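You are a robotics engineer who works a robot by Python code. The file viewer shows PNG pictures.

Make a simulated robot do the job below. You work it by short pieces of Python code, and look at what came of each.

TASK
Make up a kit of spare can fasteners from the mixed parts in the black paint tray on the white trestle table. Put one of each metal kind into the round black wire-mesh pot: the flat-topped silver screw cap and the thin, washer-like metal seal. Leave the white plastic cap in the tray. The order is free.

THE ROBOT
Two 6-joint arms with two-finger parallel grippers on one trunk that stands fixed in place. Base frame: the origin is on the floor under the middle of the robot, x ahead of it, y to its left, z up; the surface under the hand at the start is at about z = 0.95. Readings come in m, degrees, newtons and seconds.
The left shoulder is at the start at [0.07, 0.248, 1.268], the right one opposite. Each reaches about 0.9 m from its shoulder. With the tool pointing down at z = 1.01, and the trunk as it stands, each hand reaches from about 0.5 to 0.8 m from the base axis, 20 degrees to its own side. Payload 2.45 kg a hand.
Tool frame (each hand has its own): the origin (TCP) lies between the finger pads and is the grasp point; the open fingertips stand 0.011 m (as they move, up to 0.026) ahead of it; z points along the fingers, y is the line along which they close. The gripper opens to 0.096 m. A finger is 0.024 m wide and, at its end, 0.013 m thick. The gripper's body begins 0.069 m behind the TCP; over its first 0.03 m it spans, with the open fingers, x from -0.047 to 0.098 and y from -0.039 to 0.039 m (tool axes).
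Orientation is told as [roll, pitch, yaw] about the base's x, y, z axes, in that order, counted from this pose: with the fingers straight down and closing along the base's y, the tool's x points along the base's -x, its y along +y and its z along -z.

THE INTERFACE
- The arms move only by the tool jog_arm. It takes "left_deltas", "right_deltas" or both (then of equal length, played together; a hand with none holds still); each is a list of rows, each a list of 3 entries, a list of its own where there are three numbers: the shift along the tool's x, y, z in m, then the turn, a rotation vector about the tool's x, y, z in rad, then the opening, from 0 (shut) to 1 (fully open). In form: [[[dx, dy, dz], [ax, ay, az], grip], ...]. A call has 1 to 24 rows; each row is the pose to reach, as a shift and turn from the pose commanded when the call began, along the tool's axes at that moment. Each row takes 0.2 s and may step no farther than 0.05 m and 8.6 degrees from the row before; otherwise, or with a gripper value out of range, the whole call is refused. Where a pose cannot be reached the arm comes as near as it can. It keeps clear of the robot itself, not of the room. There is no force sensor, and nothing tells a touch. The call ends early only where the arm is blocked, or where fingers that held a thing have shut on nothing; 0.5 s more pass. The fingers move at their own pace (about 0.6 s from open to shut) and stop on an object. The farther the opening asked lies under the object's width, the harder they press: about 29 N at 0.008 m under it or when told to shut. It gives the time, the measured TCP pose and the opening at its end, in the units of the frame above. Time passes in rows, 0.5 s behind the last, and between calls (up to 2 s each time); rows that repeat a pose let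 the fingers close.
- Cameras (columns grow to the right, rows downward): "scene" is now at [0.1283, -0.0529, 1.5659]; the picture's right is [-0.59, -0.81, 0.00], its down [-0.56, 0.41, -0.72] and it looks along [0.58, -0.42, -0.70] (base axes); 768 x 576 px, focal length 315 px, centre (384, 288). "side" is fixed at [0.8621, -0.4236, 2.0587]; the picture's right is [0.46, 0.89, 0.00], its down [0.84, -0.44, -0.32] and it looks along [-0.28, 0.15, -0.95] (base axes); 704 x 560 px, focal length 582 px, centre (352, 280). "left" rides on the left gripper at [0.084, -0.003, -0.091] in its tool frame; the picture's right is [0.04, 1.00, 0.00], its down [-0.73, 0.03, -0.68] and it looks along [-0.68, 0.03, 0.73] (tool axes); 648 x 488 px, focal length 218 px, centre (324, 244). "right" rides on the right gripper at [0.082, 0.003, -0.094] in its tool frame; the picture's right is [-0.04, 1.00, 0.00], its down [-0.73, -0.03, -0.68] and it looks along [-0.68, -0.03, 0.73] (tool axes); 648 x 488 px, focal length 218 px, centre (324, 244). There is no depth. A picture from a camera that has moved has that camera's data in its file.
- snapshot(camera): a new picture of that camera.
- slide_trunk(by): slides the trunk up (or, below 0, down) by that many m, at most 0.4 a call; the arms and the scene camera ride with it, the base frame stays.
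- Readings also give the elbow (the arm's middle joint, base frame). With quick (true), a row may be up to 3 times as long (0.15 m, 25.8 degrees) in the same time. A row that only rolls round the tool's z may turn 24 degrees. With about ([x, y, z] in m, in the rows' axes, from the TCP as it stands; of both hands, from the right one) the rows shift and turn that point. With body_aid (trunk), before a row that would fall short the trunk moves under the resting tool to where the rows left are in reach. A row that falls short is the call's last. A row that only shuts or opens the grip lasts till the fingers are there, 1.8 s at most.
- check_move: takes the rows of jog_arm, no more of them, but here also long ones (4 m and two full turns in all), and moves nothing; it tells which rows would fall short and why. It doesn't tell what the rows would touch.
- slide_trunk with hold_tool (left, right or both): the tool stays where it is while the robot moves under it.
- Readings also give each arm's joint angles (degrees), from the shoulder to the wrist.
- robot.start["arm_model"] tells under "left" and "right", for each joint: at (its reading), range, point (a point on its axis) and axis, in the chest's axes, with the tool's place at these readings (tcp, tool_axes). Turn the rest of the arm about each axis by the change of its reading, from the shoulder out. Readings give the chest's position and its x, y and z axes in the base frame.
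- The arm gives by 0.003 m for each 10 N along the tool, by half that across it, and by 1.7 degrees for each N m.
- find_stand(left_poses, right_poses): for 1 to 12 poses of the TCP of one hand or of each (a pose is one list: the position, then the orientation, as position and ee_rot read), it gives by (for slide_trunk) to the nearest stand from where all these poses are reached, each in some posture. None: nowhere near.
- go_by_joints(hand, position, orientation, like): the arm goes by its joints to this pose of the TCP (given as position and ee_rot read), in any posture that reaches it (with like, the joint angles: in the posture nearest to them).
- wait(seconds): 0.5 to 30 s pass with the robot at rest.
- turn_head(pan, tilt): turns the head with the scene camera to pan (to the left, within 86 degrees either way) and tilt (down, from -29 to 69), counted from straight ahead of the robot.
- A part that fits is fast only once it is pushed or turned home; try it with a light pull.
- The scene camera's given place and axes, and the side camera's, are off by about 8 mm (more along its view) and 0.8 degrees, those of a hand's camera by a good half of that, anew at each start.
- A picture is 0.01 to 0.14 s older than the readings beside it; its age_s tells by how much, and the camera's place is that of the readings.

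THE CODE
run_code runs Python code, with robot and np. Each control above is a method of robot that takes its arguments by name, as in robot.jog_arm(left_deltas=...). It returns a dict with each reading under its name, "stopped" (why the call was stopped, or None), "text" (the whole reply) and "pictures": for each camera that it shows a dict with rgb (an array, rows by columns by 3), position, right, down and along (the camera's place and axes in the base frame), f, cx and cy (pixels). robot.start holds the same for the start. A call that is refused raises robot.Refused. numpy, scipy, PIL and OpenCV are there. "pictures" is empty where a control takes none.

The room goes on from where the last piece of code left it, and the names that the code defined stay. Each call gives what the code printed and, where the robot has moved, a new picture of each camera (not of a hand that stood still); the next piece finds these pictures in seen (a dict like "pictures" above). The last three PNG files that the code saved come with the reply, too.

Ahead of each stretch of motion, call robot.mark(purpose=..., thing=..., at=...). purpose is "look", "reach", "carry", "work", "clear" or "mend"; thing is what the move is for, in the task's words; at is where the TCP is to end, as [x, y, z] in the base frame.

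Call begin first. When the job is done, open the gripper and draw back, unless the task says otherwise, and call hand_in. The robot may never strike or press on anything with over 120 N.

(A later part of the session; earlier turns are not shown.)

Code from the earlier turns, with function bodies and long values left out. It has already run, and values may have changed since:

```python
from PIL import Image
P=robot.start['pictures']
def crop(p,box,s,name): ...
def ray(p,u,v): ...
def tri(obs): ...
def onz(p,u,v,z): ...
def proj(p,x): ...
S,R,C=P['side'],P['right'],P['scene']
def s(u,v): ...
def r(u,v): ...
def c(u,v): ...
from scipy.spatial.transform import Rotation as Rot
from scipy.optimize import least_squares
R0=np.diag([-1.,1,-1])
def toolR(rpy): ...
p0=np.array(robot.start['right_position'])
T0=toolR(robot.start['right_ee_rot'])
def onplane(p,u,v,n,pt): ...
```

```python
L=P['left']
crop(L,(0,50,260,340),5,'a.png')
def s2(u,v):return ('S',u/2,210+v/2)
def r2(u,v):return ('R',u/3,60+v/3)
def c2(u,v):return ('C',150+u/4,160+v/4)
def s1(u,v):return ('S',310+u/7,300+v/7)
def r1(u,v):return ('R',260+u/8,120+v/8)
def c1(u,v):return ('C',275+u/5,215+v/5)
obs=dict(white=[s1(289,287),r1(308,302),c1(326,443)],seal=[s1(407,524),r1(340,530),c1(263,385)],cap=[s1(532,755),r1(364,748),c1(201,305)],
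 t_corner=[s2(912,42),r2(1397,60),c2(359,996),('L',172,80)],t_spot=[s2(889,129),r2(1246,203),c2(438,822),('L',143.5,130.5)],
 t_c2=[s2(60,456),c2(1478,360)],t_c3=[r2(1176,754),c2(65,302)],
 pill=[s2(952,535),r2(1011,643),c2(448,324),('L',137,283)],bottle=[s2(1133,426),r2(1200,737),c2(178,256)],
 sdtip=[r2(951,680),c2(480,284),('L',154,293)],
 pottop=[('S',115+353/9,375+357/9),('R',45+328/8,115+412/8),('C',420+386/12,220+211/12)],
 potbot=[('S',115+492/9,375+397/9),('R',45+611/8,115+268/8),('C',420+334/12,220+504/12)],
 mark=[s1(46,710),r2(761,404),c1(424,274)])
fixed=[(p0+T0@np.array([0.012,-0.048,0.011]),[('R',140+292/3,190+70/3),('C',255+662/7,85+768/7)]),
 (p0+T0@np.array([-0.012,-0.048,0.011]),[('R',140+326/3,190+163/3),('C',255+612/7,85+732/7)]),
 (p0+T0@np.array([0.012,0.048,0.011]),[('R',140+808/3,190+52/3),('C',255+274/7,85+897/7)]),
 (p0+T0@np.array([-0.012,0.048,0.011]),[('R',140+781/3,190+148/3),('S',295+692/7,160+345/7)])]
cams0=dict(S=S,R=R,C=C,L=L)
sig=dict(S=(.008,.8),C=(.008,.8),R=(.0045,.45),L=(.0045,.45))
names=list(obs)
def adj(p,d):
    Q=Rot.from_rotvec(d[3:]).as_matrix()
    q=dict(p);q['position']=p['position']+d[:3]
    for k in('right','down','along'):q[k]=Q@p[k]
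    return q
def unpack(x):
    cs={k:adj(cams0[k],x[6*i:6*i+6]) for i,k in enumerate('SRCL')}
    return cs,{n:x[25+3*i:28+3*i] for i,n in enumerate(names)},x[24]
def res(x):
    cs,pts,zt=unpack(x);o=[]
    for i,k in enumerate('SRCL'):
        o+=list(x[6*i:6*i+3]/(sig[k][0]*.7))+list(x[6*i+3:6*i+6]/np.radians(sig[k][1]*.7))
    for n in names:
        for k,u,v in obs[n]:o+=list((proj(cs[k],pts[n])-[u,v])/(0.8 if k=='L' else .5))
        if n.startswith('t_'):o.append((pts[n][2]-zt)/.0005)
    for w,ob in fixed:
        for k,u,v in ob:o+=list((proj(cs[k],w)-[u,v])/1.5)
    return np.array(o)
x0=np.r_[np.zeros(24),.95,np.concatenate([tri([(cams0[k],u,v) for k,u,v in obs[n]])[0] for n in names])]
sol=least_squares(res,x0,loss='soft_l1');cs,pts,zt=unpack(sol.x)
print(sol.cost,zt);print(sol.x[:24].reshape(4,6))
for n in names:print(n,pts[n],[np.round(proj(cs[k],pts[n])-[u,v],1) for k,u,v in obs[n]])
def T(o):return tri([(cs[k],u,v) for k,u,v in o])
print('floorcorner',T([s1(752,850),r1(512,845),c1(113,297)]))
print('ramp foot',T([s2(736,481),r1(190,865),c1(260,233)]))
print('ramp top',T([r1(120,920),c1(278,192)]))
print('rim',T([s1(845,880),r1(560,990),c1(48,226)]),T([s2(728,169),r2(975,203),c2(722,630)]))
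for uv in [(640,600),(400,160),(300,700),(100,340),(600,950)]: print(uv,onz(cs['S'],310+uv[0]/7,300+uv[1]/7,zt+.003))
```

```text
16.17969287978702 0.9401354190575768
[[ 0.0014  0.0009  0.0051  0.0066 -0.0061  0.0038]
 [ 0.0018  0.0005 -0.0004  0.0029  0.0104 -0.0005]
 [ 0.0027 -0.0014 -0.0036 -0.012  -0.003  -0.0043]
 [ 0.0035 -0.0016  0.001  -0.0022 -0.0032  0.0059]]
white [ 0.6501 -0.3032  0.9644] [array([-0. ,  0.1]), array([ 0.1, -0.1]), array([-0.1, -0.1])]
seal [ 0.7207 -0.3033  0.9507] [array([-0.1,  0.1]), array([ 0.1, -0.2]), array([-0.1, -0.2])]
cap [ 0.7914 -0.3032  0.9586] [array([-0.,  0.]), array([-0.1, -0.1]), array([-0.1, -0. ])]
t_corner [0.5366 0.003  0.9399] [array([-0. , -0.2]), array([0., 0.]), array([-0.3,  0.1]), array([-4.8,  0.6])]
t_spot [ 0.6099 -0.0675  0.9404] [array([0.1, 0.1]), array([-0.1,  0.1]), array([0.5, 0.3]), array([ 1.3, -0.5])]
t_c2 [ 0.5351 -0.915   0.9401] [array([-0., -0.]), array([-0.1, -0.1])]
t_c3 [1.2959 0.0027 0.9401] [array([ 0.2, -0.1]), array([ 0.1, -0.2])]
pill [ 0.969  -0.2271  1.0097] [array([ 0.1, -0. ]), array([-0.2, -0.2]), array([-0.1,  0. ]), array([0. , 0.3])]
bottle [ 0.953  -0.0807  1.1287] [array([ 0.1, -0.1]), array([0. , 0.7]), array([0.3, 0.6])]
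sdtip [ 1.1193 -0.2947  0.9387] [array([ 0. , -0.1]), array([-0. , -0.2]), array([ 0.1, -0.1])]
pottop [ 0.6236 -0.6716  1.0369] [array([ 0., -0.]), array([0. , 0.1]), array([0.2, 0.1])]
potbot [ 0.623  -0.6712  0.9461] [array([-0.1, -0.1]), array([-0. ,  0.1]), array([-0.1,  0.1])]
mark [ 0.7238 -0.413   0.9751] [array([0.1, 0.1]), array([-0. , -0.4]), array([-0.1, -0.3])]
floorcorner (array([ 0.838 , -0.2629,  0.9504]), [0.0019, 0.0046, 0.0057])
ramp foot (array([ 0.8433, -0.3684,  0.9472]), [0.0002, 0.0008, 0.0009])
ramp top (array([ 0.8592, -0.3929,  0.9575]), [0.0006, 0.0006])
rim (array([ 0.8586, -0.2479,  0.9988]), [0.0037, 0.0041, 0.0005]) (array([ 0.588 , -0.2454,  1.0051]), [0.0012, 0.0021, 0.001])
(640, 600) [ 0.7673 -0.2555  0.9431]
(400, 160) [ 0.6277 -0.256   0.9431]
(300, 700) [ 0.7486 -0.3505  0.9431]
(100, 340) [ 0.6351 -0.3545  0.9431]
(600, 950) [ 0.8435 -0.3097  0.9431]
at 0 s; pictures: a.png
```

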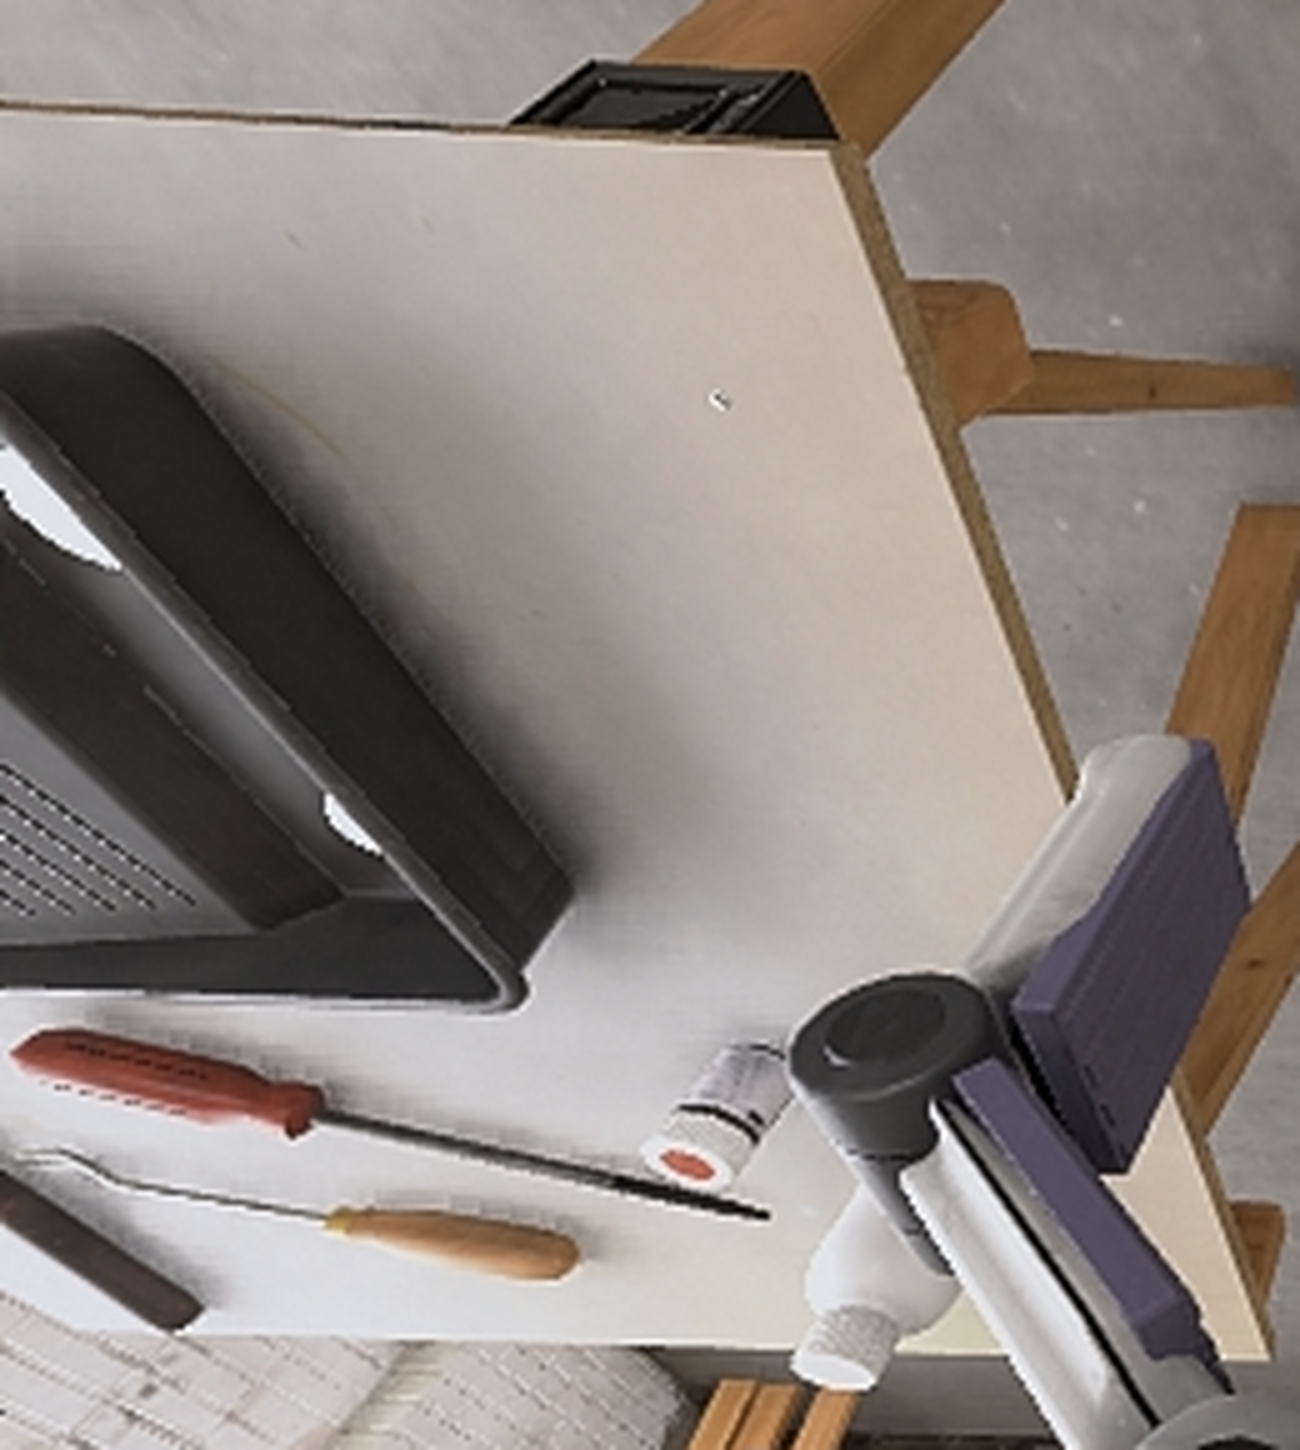

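```python
obs['t_corner'][3]=('L',166,80.4);obs['t_spot'][3]=('L',143.8,130);obs['t_c3'].append(('L',253,321.4));obs['bottle'].append(('L',167.6,323.6));obs['pill'][3]=('L',137.2,282.6)
sol=least_squares(res,sol.x,loss='soft_l1');cs,pts,zt=unpack(sol.x)
print(sol.cost,zt);print(sol.x[:24].reshape(4,6))
for n in names:print(n,pts[n],[np.round(proj(cs[k],pts[n])-[u,v],1) for k,u,v in obs[n]])
def dS(a,b,z,off=(310,300),s=7):return np.linalg.norm(onz(cs['S'],off[0]+a[0]/s,off[1]+a[1]/s,z)-onz(cs['S'],off[0]+b[0]/s,off[1]+b[1]/s,z))
print('white',dS((204,290),(373,290),pts['white'][2]),'seal',dS((348,524),(466,524),pts['seal'][2]),'cap',dS((459,757),(604,757),pts['cap'][2]))
print('pot out',dS((135,370),(572,345),pts['pottop'][2],(115,375),9),'in',dS((160,370),(555,345),pts['pottop'][2],(115,375),9))
def delta(pc,Tc,p,Tt,g):
    return [list(map(float,Tc.T@(np.array(p)-pc))),list(map(float,Rot.from_matrix(Tc.T@Tt).as_rotvec())),float(g)]
for yaw in (0,45,-45,90,-90):
    Tt=toolR([0,0,yaw])
    rows=[delta(p0,T0,p,Tt,.6) for p in ([.79,-.303,1.08],[.79,-.303,.975],[.78,-.303,1.1],[.623,-.67,1.1],[.623,-.67,1.0])]
    print(yaw,robot.check_move(right_deltas=rows)['text'])
```

```text
9.726059506976398 0.9416498659744504
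[[ 0.0016  0.0015  0.0036  0.0063 -0.0051  0.0046]
 [ 0.0018  0.0006 -0.0004  0.0019  0.0104 -0.0001]
 [ 0.0037 -0.0018 -0.0046 -0.0132 -0.0033 -0.0041]
 [ 0.0035 -0.0007  0.0024 -0.0024 -0.0036  0.0036]]
white [ 0.6497 -0.3034  0.9657] [array([-0. ,  0.1]), array([ 0. , -0.1]), array([-0. , -0.1])]
seal [ 0.7202 -0.3035  0.9519] [array([-0.1,  0.1]), array([ 0.1, -0.2]), array([-0.1, -0.2])]
cap [ 0.7907 -0.3033  0.9598] [array([-0.,  0.]), array([-0.1, -0.1]), array([-0.1, -0. ])]
t_corner [0.5363 0.0015 0.9415] [array([-0.2, -0.1]), array([-0.,  0.]), array([-0.3, -0.1]), array([-0.3,  0.2])]
t_spot [ 0.6094 -0.0683  0.9418] [array([0.1, 0.1]), array([0. , 0.1]), array([0.4, 0.3]), array([ 0.3, -0. ])]
t_c2 [ 0.5354 -0.9139  0.9416] [array([-0., -0.]), array([-0. , -0.1])]
t_c3 [1.293  0.0015 0.9416] [array([ 0.2, -0.1]), array([ 0.1, -0.2]), array([ 0.1, -0.3])]
pill [ 0.9678 -0.2273  1.0106] [array([ 0., -0.]), array([-0.3, -0.2]), array([-0.1,  0.1]), array([-0. ,  0.4])]
bottle [ 0.952  -0.0808  1.1282] [array([ 0.1, -0. ]), array([0. , 0.4]), array([0.2, 1. ]), array([-0.1,  0.2])]
sdtip [ 1.1171 -0.2947  0.9405] [array([ 0. , -0.1]), array([-0. , -0.2]), array([ 0. , -0.3])]
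pottop [ 0.6235 -0.671   1.038 ] [array([ 0., -0.]), array([0. , 0.1]), array([0.2, 0.1])]
potbot [ 0.6229 -0.6706  0.9475] [array([-0.1, -0.1]), array([-0. ,  0.1]), array([-0.1,  0.2])]
mark [ 0.7233 -0.4129  0.9763] [array([0.1, 0.1]), array([-0.1, -0.4]), array([-0.1, -0.3])]
white 0.04630778679402293 seal 0.032154465611748693 cap 0.03854961191172578
pot out 0.08277434563870747 in 0.07479967075580214
0 right hand would fall short: row 1, 2, 3, 4, 5 (row 1: the arm is stretched; short by 0.046 m and 0.0 degrees; no clear posture reaches the last pose from here; it does with the tool turned by [0.0, -30.0, 0.0] degrees about the base axes; with body_aid the robot looks for a place from which the rows are in reach)
45 right hand would fall short: row 1, 2, 3, 4, 5 (row 1: the arm is stretched; short by 0.046 m and 6.0 degrees; no clear posture reaches the last pose from here; it does with the tool turned by [-21.0, -21.0, 0.0] degrees about the base axes; with body_aid the robot looks for a place from which the rows are in reach)
-45 right hand would fall short: row 1, 2, 3, 4, 5 (row 1: the arm is stretched; short by 0.047 m and 6.0 degrees; no clear posture reaches the last pose from here; it does with the tool turned by [0.0, -30.0, 0.0] degrees about the base axes; with body_aid the robot looks for a place from which the rows are in reach)
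90 right hand would fall short: row 1, 2, 3, 4, 5 (row 1: the arm is stretched; short by 0.045 m and 12.0 degrees; no clear posture reaches the last pose from here; it does with the tool turned by [0.0, -30.0, 0.0] degrees about the base axes; with body_aid the robot looks for a place from which the rows are in reach)
-90 right hand would fall short: row 1, 2, 3, 4, 5 (row 1: the arm is stretched; short by 0.045 m and 12.0 degrees; no clear posture reaches the last pose from here; it does with the tool turned by [0.0, -30.0, 0.0] degrees about the base axes; with body_aid the robot looks for a place from which the rows are in reach)
at 0 s; pictures: scene, side
```

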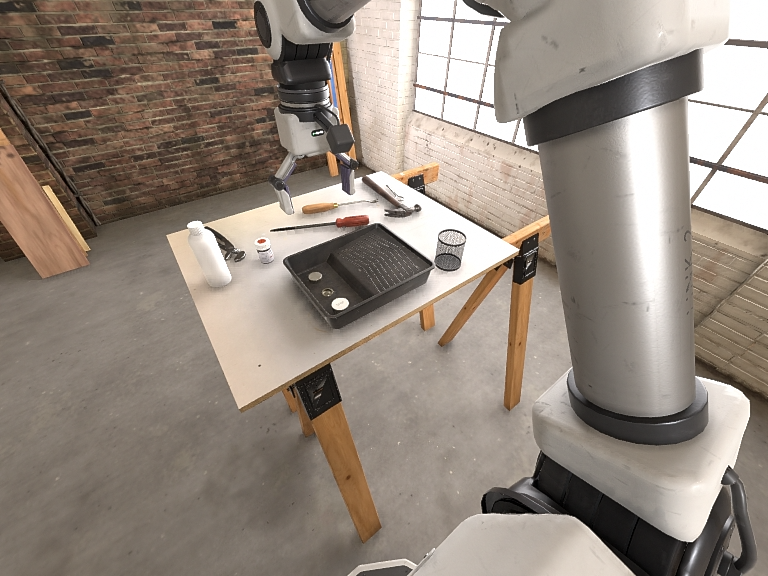

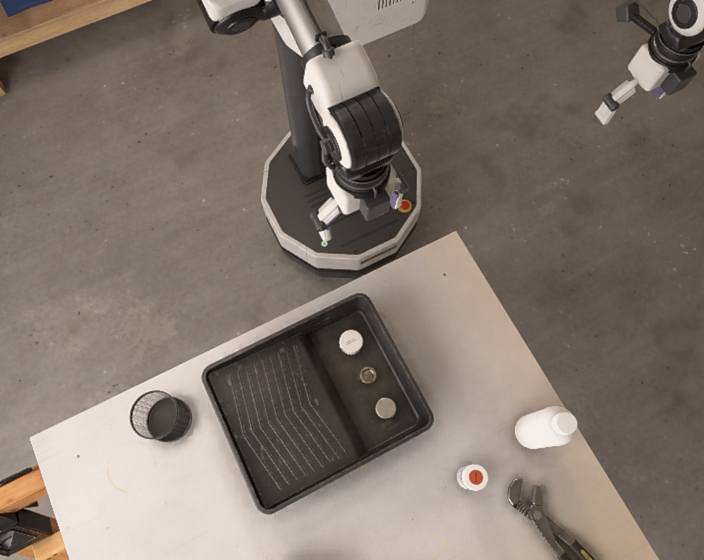

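```python
AM=robot.start['arm_model']['right']
cp=np.array(robot.start['chest position']);CA=np.array(robot.start['chest axes']).T
def fk(q):
    M=np.eye(3);t=np.zeros(3)
    for i in range(7):
        a=np.array(AM['axis'][i]);
        if not a.any():continue
        Q=Rot.from_rotvec(a/np.linalg.norm(a)*np.radians(q[i]-AM['at'][i])).as_matrix();p=np.array(AM['point'][i])
        t=t+M@(p-Q@p);M=M@Q
    return cp+CA@(M@np.array(AM['tcp'])+t),CA@M@np.array(AM['tool_axes']).T
def ik(p,Tt,q0=(110,10,0,50,0,-60,0)):
    def f(q):
        a,b=fk(q);return np.r_[(a-p)*1000,Rot.from_matrix(b.T@Tt).as_rotvec()*300,q[2]]
    so=least_squares(f,np.array(q0,float));return np.round(so.x,1),round(np.linalg.norm(so.fun),2)
print(fk(AM['at']))
for pit in (-14,-16,-18,-20,-24):
    Tt=toolR([0,pit,0])
    print('cap',pit,[ik(np.array([.7907,-.3033,z])-Tt[:,2]*.02,Tt) for z in (.952,1.08)])
for pit in (0,-3):
    Tt=toolR([0,pit,0])
    print('seal',pit,[ik(np.array([.72,-.3033,z])-Tt[:,2]*.02,Tt) for z in (.95,1.08)])
for pit in (-6,-8,-10,-12):
    Tt=toolR([0,pit,-37])
    print('pot',pit,[ik(np.array([.6235,-.671,z])-Tt[:,2]*.02,Tt) for z in (1.01,1.08)])
Tc=toolR([0,-18,0]);Tp=toolR([0,-10,-37])
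rows=[delta(p0,T0,np.array(p)-Tt[:,2]*.02,Tt,.6) for p,Tt in (([.79,-.303,1.05],Tc),([.79,-.303,.952],Tc),([.78,-.303,1.07],Tc),([.6235,-.671,1.08],Tp),([.6235,-.671,1.01],Tp),([.6235,-.671,1.08],Tp),([.72,-.303,1.06],T0),([.72,-.303,.95],T0))]
print(robot.check_move(right_deltas=rows)['text'])
```

```text
(array([ 0.5591, -0.2474,  1.3265]), array([[-1.    ,  0.    ,  0.0027],
       [ 0.    ,  1.    ,  0.    ],
       [-0.0027,  0.    , -1.    ]]))
cap -14 [(array([ 97.4,   4.9,   0. ,  34.5,   0.7, -49. ,  -5.4]), np.float64(0.0)), (array([110.4,   5. ,   0. ,  39. ,  -0.7, -57.4,  -4.6]), np.float64(0.0))]
cap -16 [(array([ 99.5,   5.1,   0. ,  39.7,   0.8, -43.8,  -5.6]), np.float64(0.0)), (array([112.5,   5.2,  -0. ,  43.9,  -0.7, -52.6,  -4.7]), np.float64(0.0))]
cap -18 [(array([101.2,   5.2,  -0. ,  44.1,   1. , -39.1,  -5.9]), np.float64(0.0)), (array([114.2,   5.3,  -0. ,  48. ,  -0.8, -48.1,  -4.7]), np.float64(0.0))]
cap -20 [(array([102.6,   5.3,  -0. ,  47.9,   1.2, -34.7,  -6.2]), np.float64(0.0)), (array([115.7,   5.4,  -0. ,  51.8,  -0.8, -43.8,  -4.8]), np.float64(0.0))]
cap -24 [(array([104.8,   5.5,  -0. ,  54.4,   2. , -26.4,  -7.2]), np.float64(0.0)), (array([118.1,   5.7,   0. ,  58.3,  -0.7, -35.8,  -5.1]), np.float64(0.0))]
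seal 0 [(array([102.5,   5.2,  -0. ,  45.2,  -1.3, -57.2,  -4.4]), np.float64(0.0)), (array([115.2,   5.3,   0. ,  48.1,  -2.4, -67. ,  -3.8]), np.float64(0.0))]
seal -3 [(array([105. ,   5.4,  -0. ,  51.3,  -1.5, -50.7,  -4.4]), np.float64(0.0)), (array([117.8,   5.5,  -0. ,  53.8,  -2.6, -60.9,  -3.7]), np.float64(0.0))]
pot -6 [(array([106.7,  39.2,  -0. ,  35.2, -11.6, -62.3,   3.4]), np.float64(0.0)), (array([114.1,  39.2,  -0. ,  35. , -16. , -68.6,   4.7]), np.float64(0.0))]
pot -8 [(array([109.7,  39.8,  -0. ,  40.7, -14.5, -57.4,   5.1]), np.float64(0.0)), (array([117.3,  39.8,   0. ,  40.6, -18.9, -63.9,   6.6]), np.float64(0.0))]
pot -10 [(array([112.3,  40.4,  -0. ,  45.3, -17.4, -53. ,   6.9]), np.float64(0.0)), (array([119.9,  40.4,   0. ,  45.3, -21.8, -59.7,   8.6]), np.float64(0.0))]
pot -12 [(array([114.4,  41. ,   0. ,  49.4, -20.2, -48.9,   8.9]), np.float64(0.0)), (array([122.3,  41.1,   0. ,  49.5, -24.7, -55.8,  10.6]), np.float64(0.0))]
every row is in reach
at 0 s; pictures: scene, side
```

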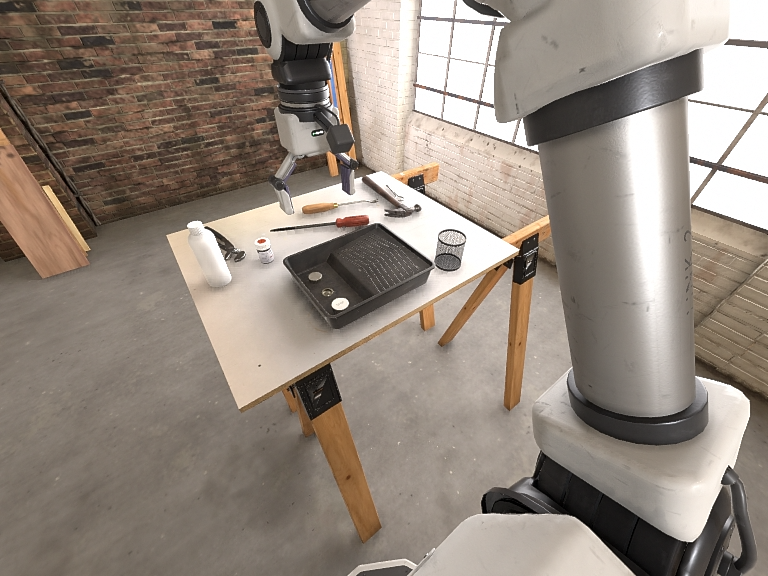

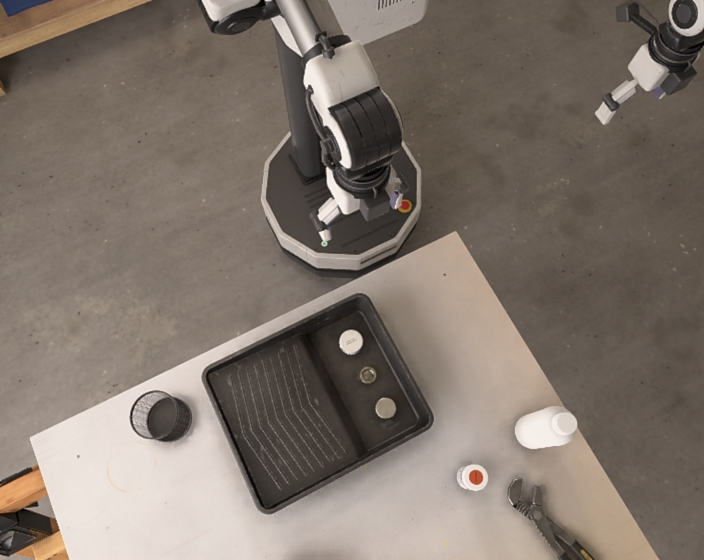

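```python
from scipy.spatial.transform import Slerp
cmd=dict(p=p0.copy(),T=T0.copy(),g=1.0)
log=[]
def bez(ctrl,t):
    c=[np.array(x,float) for x in ctrl]
    while len(c)>1:c=[a*(1-t)+b*t for a,b in zip(c,c[1:])]
    return c[0]
def plan(ctrl,Tt,g,n,rot=(0,1),gr=(0,1)):
    ctrl=[cmd['p']]+list(ctrl)
    ts=np.linspace(0,1,400);cur=np.array([bez(ctrl,t) for t in ts]);sl=np.r_[0,np.cumsum(np.linalg.norm(np.diff(cur,axis=0),axis=1))]+ts*1e-9;sl/=sl[-1]
    sp=Slerp([0,1],Rot.from_matrix([cmd['T'],Tt]));out=[]
    for i in range(1,n+1):
        u=i/n;e=.35*u+.65*(3*u*u-2*u**3)
        f=lambda w:float(np.clip((e-w[0])/(w[1]-w[0]),0,1))
        out.append((bez(ctrl,np.interp(e,sl,ts)),sp(f(rot)).as_matrix(),cmd['g']+(g-cmd['g'])*f(gr)))
    return out
def rows_of(path):return [delta(cmd['p'],cmd['T'],*w) for w in path]
def run(path):
    r=robot.jog_arm(right_deltas=rows_of(path))
    cmd.update(p=np.array(path[-1][0]),T=path[-1][1],g=path[-1][2])
    log.append((dict(cmd),r))
    print('cmd',cmd['p'],'stopped',r['stopped']);print(r['text'])
    return r
Tc=toolR([0,-16,0])
capc=np.array([.7907,-.3033,.953])
pre=capc-Tc[:,2]*(.017+.065)
path=plan([[.70,-.29,1.2],pre],Tc,.054/.096,13,gr=(0,.8))
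print(robot.check_move(right_deltas=rows_of(path))['text'])
robot.mark(purpose='reach',thing='flat-topped silver screw cap',at=list(map(float,capc-Tc[:,2]*.017)))
r=run(path);print(list(r['pictures']))
```

```text
every row is in reach
cmd [ 0.7681 -0.3033  1.0318] stopped None
time: 3.8
left_position: [0.564, 0.2478, 1.2659]
left_ee_rot: [-0.1, 0.1, -0.1]
left_finger_gap: 0.0959
left_joint angles: [153.3, 0.0, 0.0, 90.5, 0.0, -62.7, 0.0]
left_elbow: [0.265, 0.2487, 1.5897]
right_position: [0.7665, -0.3032, 1.0326]
right_ee_rot: [0.1, -15.8, 0.0]
right_finger_gap: 0.0537
right_joint angles: [112.1, 5.5, 0.0, 55.4, -0.7, -40.6, -4.9]
right_elbow: [0.428, -0.2837, 1.381]
right joints allow a turn about the tool's z of: [170.0, -160.0]
trunk travel left (down, up): [-0.752, 0.088]
chest position: [0.0043, 0.0001, 1.2668]
chest axes: [[1.0, 0.0, -0.0045], [0.0, 1.0, 0.0002], [0.0045, -0.0002, 1.0]]
head pan, tilt: [-36.2, 44.1]
[]
at 4 s; pictures: scene, right, side
```

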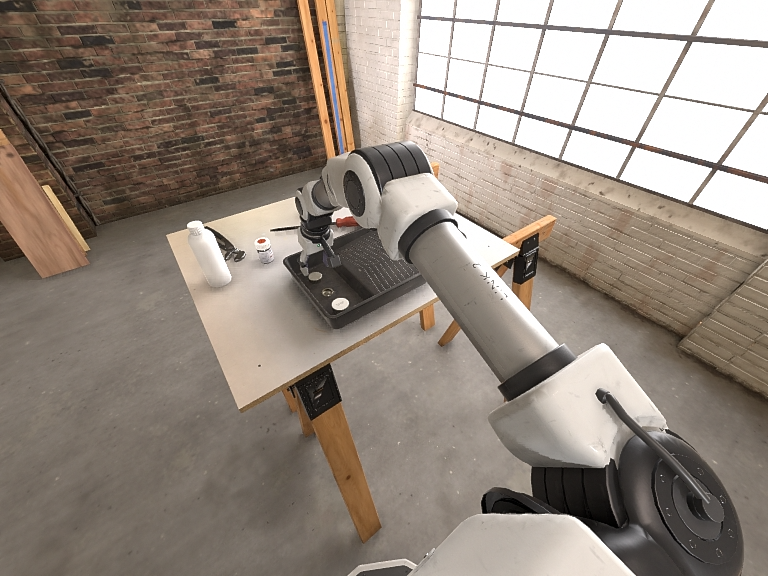

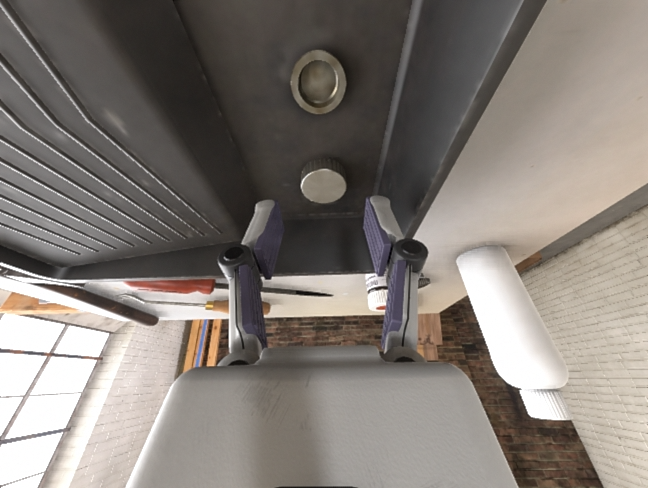

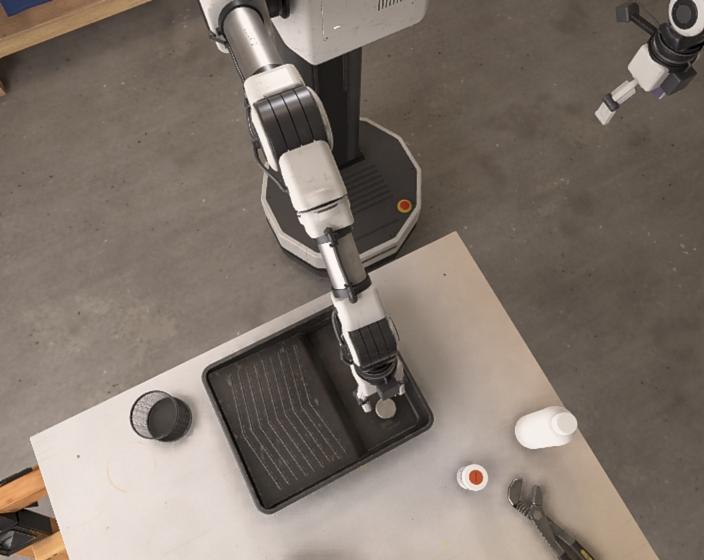

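```python
V1=dict(seen);R1=V1['right'];print({a:b for a,b in R1.items() if a!='rgb'})
def camM(p):return np.array([p['right'],p['down'],p['along']]).T
p1=np.array(r['right_position']);T1=toolR(r['right_ee_rot'])
print(T1.T@(R1['position']-p1),T1.T@camM(R1))
def cropg(p,box,s,name,gam=.7):
    a=(255*(np.array(p['rgb'])/255.)**gam).astype('uint8')
    im=Image.fromarray(a).crop(box);im.resize((im.width*s,im.height*s),Image.BICUBIC).save(name)
cropg(R1,(275,40,365,125),11,'a.png')
cropg(R1,(235,145,415,285),7,'b.png')
cropg(V1['scene'],(285,225,365,315),11,'c.png')
```

```text
{'position': array([ 0.6626, -0.3013,  1.0994]), 'right': array([0.0364, 0.9992, 0.0128]), 'down': array([ 0.522 , -0.0299,  0.8524]), 'along': array([ 0.8522, -0.0243, -0.5227]), 'f': 217.5, 'cx': 324.0, 'cy': 244.0, 'age_s': 0.035}
[ 0.0818  0.0021 -0.0926] [[-0.0385 -0.7344 -0.6777]
 [ 0.9992 -0.0287 -0.0256]
 [-0.0007 -0.6781  0.7349]]
at 4 s; pictures: a.png, b.png, c.png
```

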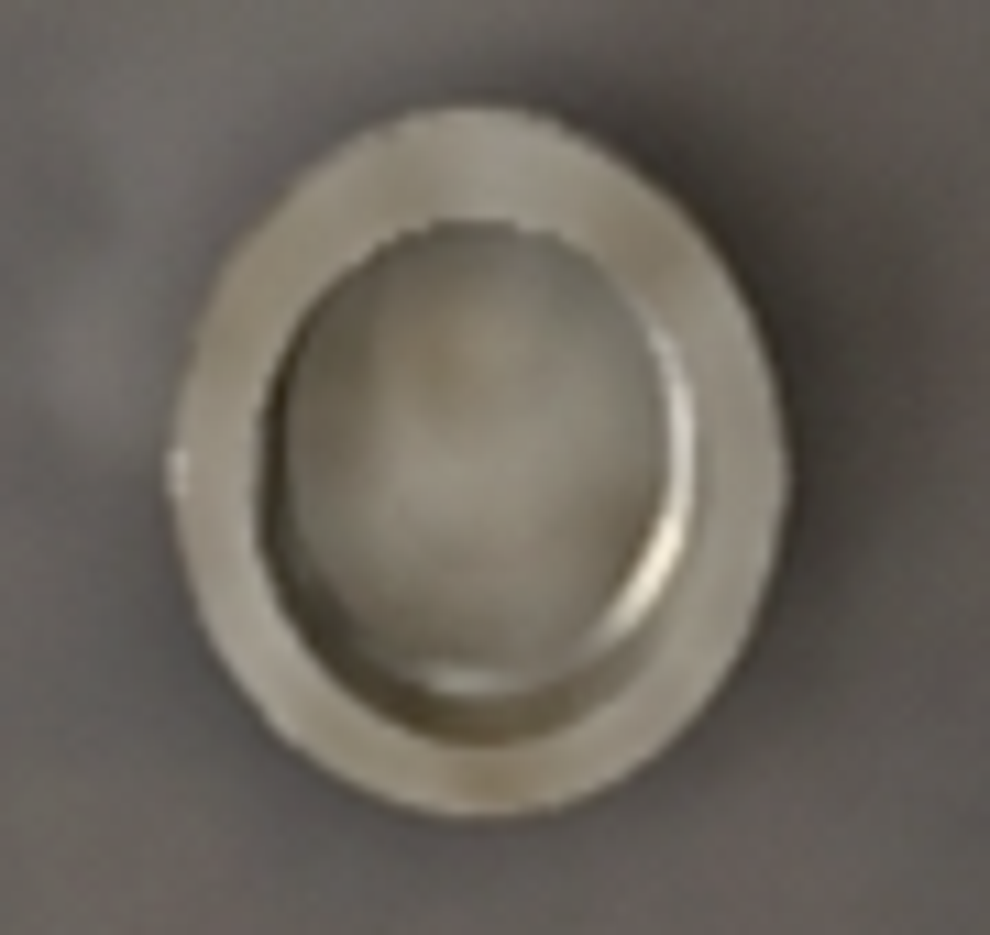

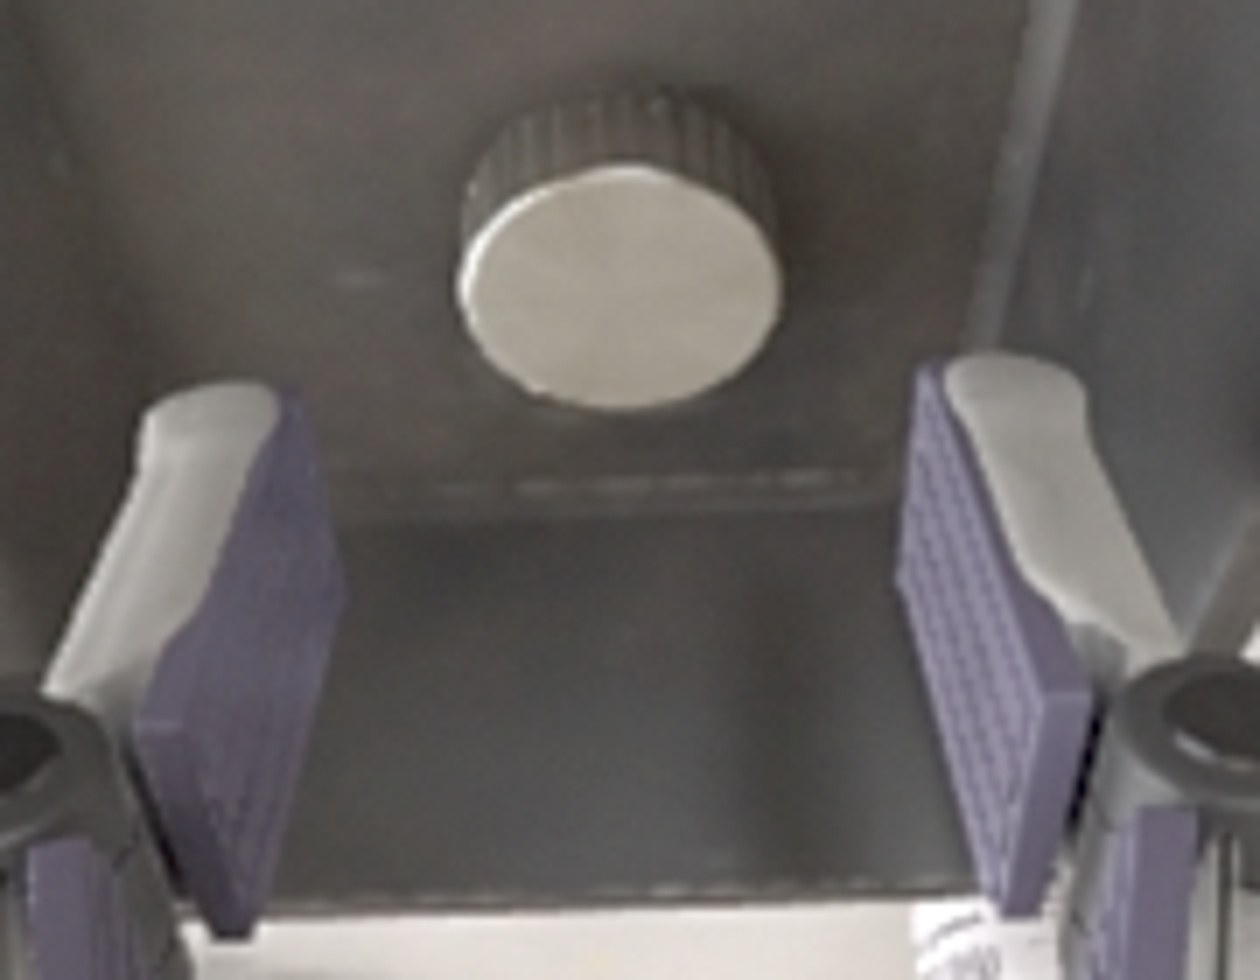

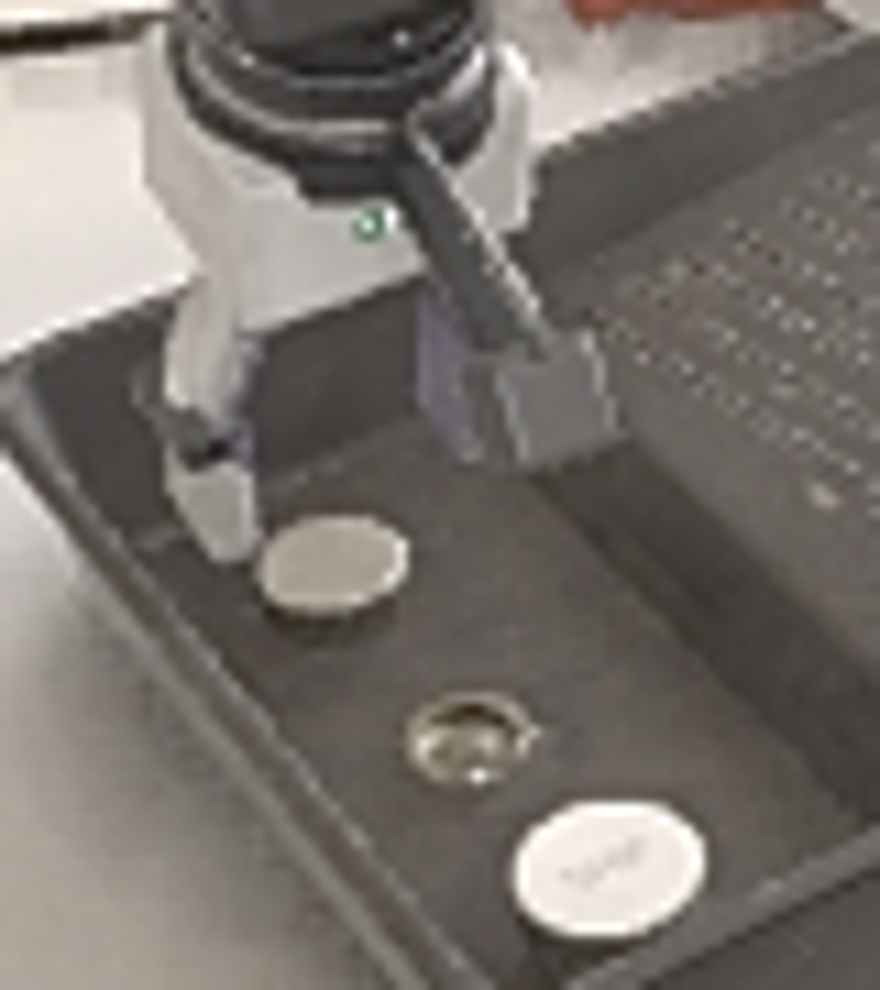

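```python
def A_(u,v):return (275+u/11,40+v/11)
def B_(u,v):return (235+u/7,145+v/7)
circ=dict(seal=[('R1',[A_(*x) for x in [(480,105),(600,142),(700,245),(765,370),(791,490),(765,630),(680,755),(490,818),(340,775),(215,640),(170,470),(200,330),(300,185)]])],
 cap=[('R1',[B_(*x) for x in [(620,166),(700,187),(760,238),(780,290),(755,350),(690,396),(620,409),(540,397),(482,350),(459,290),(480,236),(545,186)]])])
views=dict(S=S,C=C,L=L,R=R,R1=R1)
obs['mark'].append(('R1',117,123));obs['sdtip'].append(('R1',333.5,295.3))
def adjc(p,d):
    M=camM(p);return adj(p,np.r_[M@d[:3],M@d[3:]])
def BA(verbose=True):
    names=list(obs);cn=list(circ);hv=[k for k in views if k[0]=='R']
    n0=25;n1=n0+3*len(names);n2=n1+len(cn)
    def un(x):
        cs={k:adj(views[k],x[6*i:6*i+6]) for i,k in enumerate('SCL')}
        for j,k in enumerate(hv):cs[k]=adj(adjc(views[k],x[18:24]),x[n2+6*j:n2+6*j+6])
        return cs,{n:x[n0+3*i:n0+3+3*i] for i,n in enumerate(names)},x[24],dict(zip(cn,x[n1:n2]))
    def rs(x):
        cs,pts,zt,rad=un(x);o=[]
        for i,k in enumerate('SCLR'):
            o+=list(x[6*i:6*i+3]/(sig[k][0]*.7))+list(x[6*i+3:6*i+6]/np.radians(sig[k][1]*.7))
        for j in range(len(hv)):o+=list(x[n2+6*j:n2+6*j+3]/.0004)+list(x[n2+6*j+3:n2+6*j+6]/.001)
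        for n in names:
            for k,u,v in obs[n]:o+=list((proj(cs[k],pts[n])-[u,v])/(1.5 if (n=='mark' and len(k)>1) else 0.6 if k=='L' else .35))
            if n.startswith('t_'):o.append((pts[n][2]-zt)/.0005)
        for n in cn:
            for k,uvs in circ[n]:
                for u,v in uvs:o.append((np.linalg.norm(onz(cs[k],u,v,pts[n][2])-pts[n])-rad[n])/.0004)
        for w,ob in fixed:
            for k,u,v in ob:o+=list((proj(cs[k],w)-[u,v])/1.5)
        return np.array(o)
    x0=np.r_[np.zeros(24),.942,np.concatenate([pts[n] if n in pts else tri([(views[k],u,v) for k,u,v in obs[n]])[0] for n in names]),[.018]*len(cn),np.zeros(6*len(hv))]
    so=least_squares(rs,x0,loss='soft_l1',x_scale=.001);out=un(so.x)
    sd=np.sqrt(np.diag(np.linalg.inv(so.jac.T@so.jac)))
    if verbose:
        print(so.cost,'table',out[2],out[3],'hand corr',so.x[18:24])
        for i,n in enumerate(names):print(n,out[1][n],sd[n0+3*i:n0+3*i+3],[tuple(np.round(proj(out[0][k],out[1][n])-[u,v],1).tolist()) for k,u,v in obs[n]])
    return out+(so.x[18:24],)
cs,pts,zt,rad,hc=BA()
def fitc(cam,uvs,z):
    Q=np.array([onz(cam,u,v,z)[:2] for u,v in uvs]);A=np.c_[2*Q,np.ones(len(Q))];s_=np.linalg.lstsq(A,(Q**2).sum(1),rcond=None)[0]
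    rr=np.sqrt(s_[2]+s_[:2]@s_[:2]);return s_[:2],rr,np.std(np.linalg.norm(Q-s_[:2],axis=1))
print('cap bottom',onplane(cs['R1'],*B_(618,88),np.array([1.,0,0]),pts['cap']-[rad['cap'],0,0]))
for uv,y in [((299,392),-1),((345,598),-1),((250,938),-1),((180,725),-1),((920,368),1),((897,578),1),((1003,918),1),((1045,695),1)]:
    w=onplane(cs['R1'],*B_(*uv),T1[:,1],p1+T1[:,1]*y*.027);print(uv,T1.T@(w-p1))
for uv,x in [((299,392),.012),((345,598),-.012),((920,368),.012),((897,578),-.012),((145,420),.008),((1085,390),.008)]:
    w=onplane(cs['R1'],*B_(*uv),T1[:,0],p1+T1[:,0]*x);print(uv,T1.T@(w-p1))
print('wall foot',onz(cs['R1'],*B_(990,200),.945),onz(cs['R1'],*B_(1035,200),.948),'rim inner',onz(cs['R1'],470,110,1.003),onz(cs['R1'],425,205,1.003))
```

```text
22.036844755897988 table 0.9452046838486206 {'seal': np.float64(0.015890427758470646), 'cap': np.float64(0.01871460617042052)} hand corr [ 0.0008 -0.0002  0.0009  0.0036  0.      0.0003]
white [ 0.651  -0.3036  0.9692] [0.0013 0.0009 0.0019] [(-0.0, 0.0), (0.0, -0.1), (-0.0, -0.1)]
seal [ 0.7213 -0.3036  0.9563] [0.0013 0.0007 0.002 ] [(0.0, 0.0), (0.1, -0.0), (-0.2, -0.2)]
cap [ 0.7914 -0.3038  0.9648] [0.0015 0.0008 0.0016] [(-0.1, 0.0), (-0.2, 0.1), (-0.1, -0.2)]
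t_corner [ 0.5382 -0.0006  0.9449] [0.0014 0.0014 0.0019] [(-0.2, -0.1), (0.1, -0.0), (-0.2, -0.2), (-0.3, 0.3)]
t_spot [ 0.6109 -0.0699  0.9455] [0.0014 0.0012 0.0019] [(0.1, 0.1), (0.0, 0.1), (0.4, 0.2), (0.3, -0.1)]
t_c2 [ 0.5377 -0.9117  0.9452] [0.0024 0.0027 0.0019] [(0.0, -0.0), (0.1, -0.1)]
t_c3 [1.2975 0.0002 0.9453] [0.0052 0.0023 0.002 ] [(-0.2, -0.1), (-0.0, -0.0), (0.6, -0.1)]
pill [ 0.9674 -0.2279  1.0158] [0.0018 0.0012 0.0018] [(0.0, -0.0), (-0.3, -0.1), (-0.2, 0.1), (-0.1, 0.3)]
bottle [ 0.9513 -0.0819  1.1322] [0.0018 0.0013 0.0018] [(0.1, -0.0), (-0.1, 0.4), (0.2, 1.0), (-0.2, -0.0)]
sdtip [ 1.1158 -0.2948  0.9477] [0.0033 0.0015 0.0021] [(0.1, -0.0), (-0.1, -0.2), (-0.1, -0.2), (-0.0, -0.1)]
pottop [ 0.6248 -0.6697  1.041 ] [0.0017 0.0017 0.0018] [(-0.0, -0.1), (0.1, 0.2), (0.3, 0.1)]
potbot [ 0.6246 -0.6693  0.9511] [0.0018 0.0018 0.0022] [(-0.0, -0.1), (-0.0, 0.2), (-0.0, 0.2)]
mark [ 0.7243 -0.4126  0.9802] [0.0013 0.001  0.0016] [(0.1, 0.1), (-0.1, -0.3), (-0.0, -0.3), (0.0, 0.0)]
cap bottom [ 0.7727 -0.3031  0.9509]
(299, 392) [ 0.0145 -0.027   0.0205]
(345, 598) [-0.0087 -0.027   0.0216]
(250, 938) [-0.0038 -0.027  -0.0232]
(180, 725) [ 0.0174 -0.027  -0.0233]
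(920, 368) [0.0096 0.027  0.0292]
(897, 578) [-0.0148  0.027   0.0296]
(1003, 918) [-0.0055  0.027  -0.0217]
(1045, 695) [ 0.0158  0.027  -0.0211]
(299, 392) [ 0.012  -0.0281  0.0247]
(345, 598) [-0.012  -0.0281  0.0257]
(920, 368) [0.012  0.0262 0.0251]
(897, 578) [-0.012   0.0263  0.0261]
(145, 420) [ 0.008  -0.0434  0.0274]
(1085, 390) [0.008  0.0415 0.0271]
wall foot [ 0.7956 -0.2569  0.945 ] [ 0.7933 -0.2521  0.948 ] rim inner [ 0.7137 -0.2394  1.003 ] [ 0.773  -0.2371  1.003 ]
at 4 s; pictures: none, as the robot has not moved
```

```python
off=np.array([.001,0,-.0006])
tgt=np.array([.786,-.3031,.9812])+off
path=plan([tgt],Tc,cmd['g'],5)+[(tgt,Tc,.029/.096)]
r=run(path)
```

```text
cmd [ 0.787  -0.3031  0.9806] stopped None
time: 5.7
left_position: [0.5636, 0.2483, 1.266]
left_ee_rot: [-0.1, 0.1, -0.1]
left_finger_gap: 0.0959
left_joint angles: [153.3, 0.0, 0.0, 90.4, 0.0, -62.7, 0.0]
left_elbow: [0.2662, 0.2497, 1.5896]
right_position: [0.7845, -0.3018, 0.9815]
right_ee_rot: [-0.2, -16.0, 0.1]
right_finger_gap: 0.0372
right_joint angles: [102.6, 4.9, 0.0, 44.0, 0.3, -42.4, -5.3]
right_elbow: [0.4435, -0.2813, 1.3194]
right joints allow a turn about the tool's z of: [170.0, -160.0]
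trunk travel left (down, up): [-0.752, 0.088]
chest position: [0.0038, 0.0006, 1.2668]
chest axes: [[1.0, 0.0001, -0.0041], [-0.0001, 1.0, -0.0002], [0.0041, 0.0002, 1.0]]
head pan, tilt: [-36.2, 44.1]
at 6 s; pictures: scene, right, side
```

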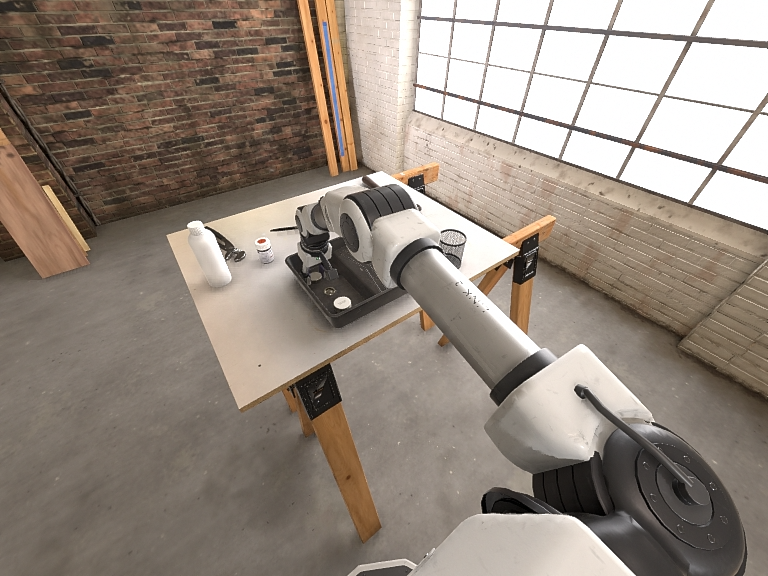

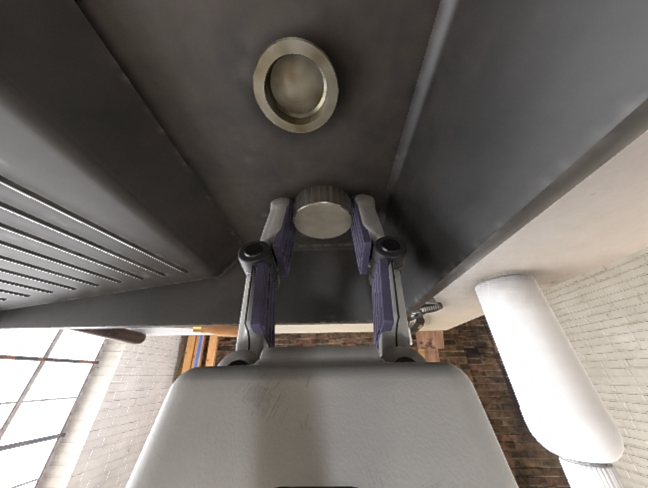

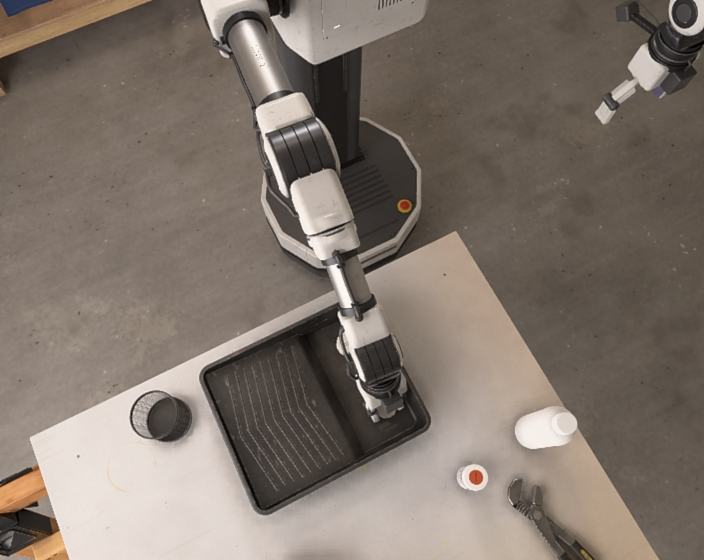

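```python
V2=dict(seen);R2=V2['right'];r2_=r
def pair(a,b,box,s,name,gam=.7):
    ims=[]
    for p in(a,b):
        im=Image.fromarray((255*(np.array(p['rgb'])/255.)**gam).astype('uint8')).crop(box);ims.append(np.array(im.resize((im.width*s,im.height*s),Image.BICUBIC)))
    Image.fromarray(np.hstack(ims)).save(name)
pair(V1['side'],V2['side'],(190,280,450,525),4,'a.png')
pair(V1['scene'],V2['scene'],(275,225,395,335),8,'b.png')
cropg(R2,(200,20,460,340),4,'c.png')
c2_=adjc(R2,hc)
print(proj(c2_,pts['seal']),proj(c2_,pts['cap']),onz(c2_,296,86,pts['seal'][2]))
```

```text
[310.9233  91.0733] [319.903  221.5761] [ 0.7194 -0.309   0.9563]
at 6 s; pictures: b.png, c.png
```

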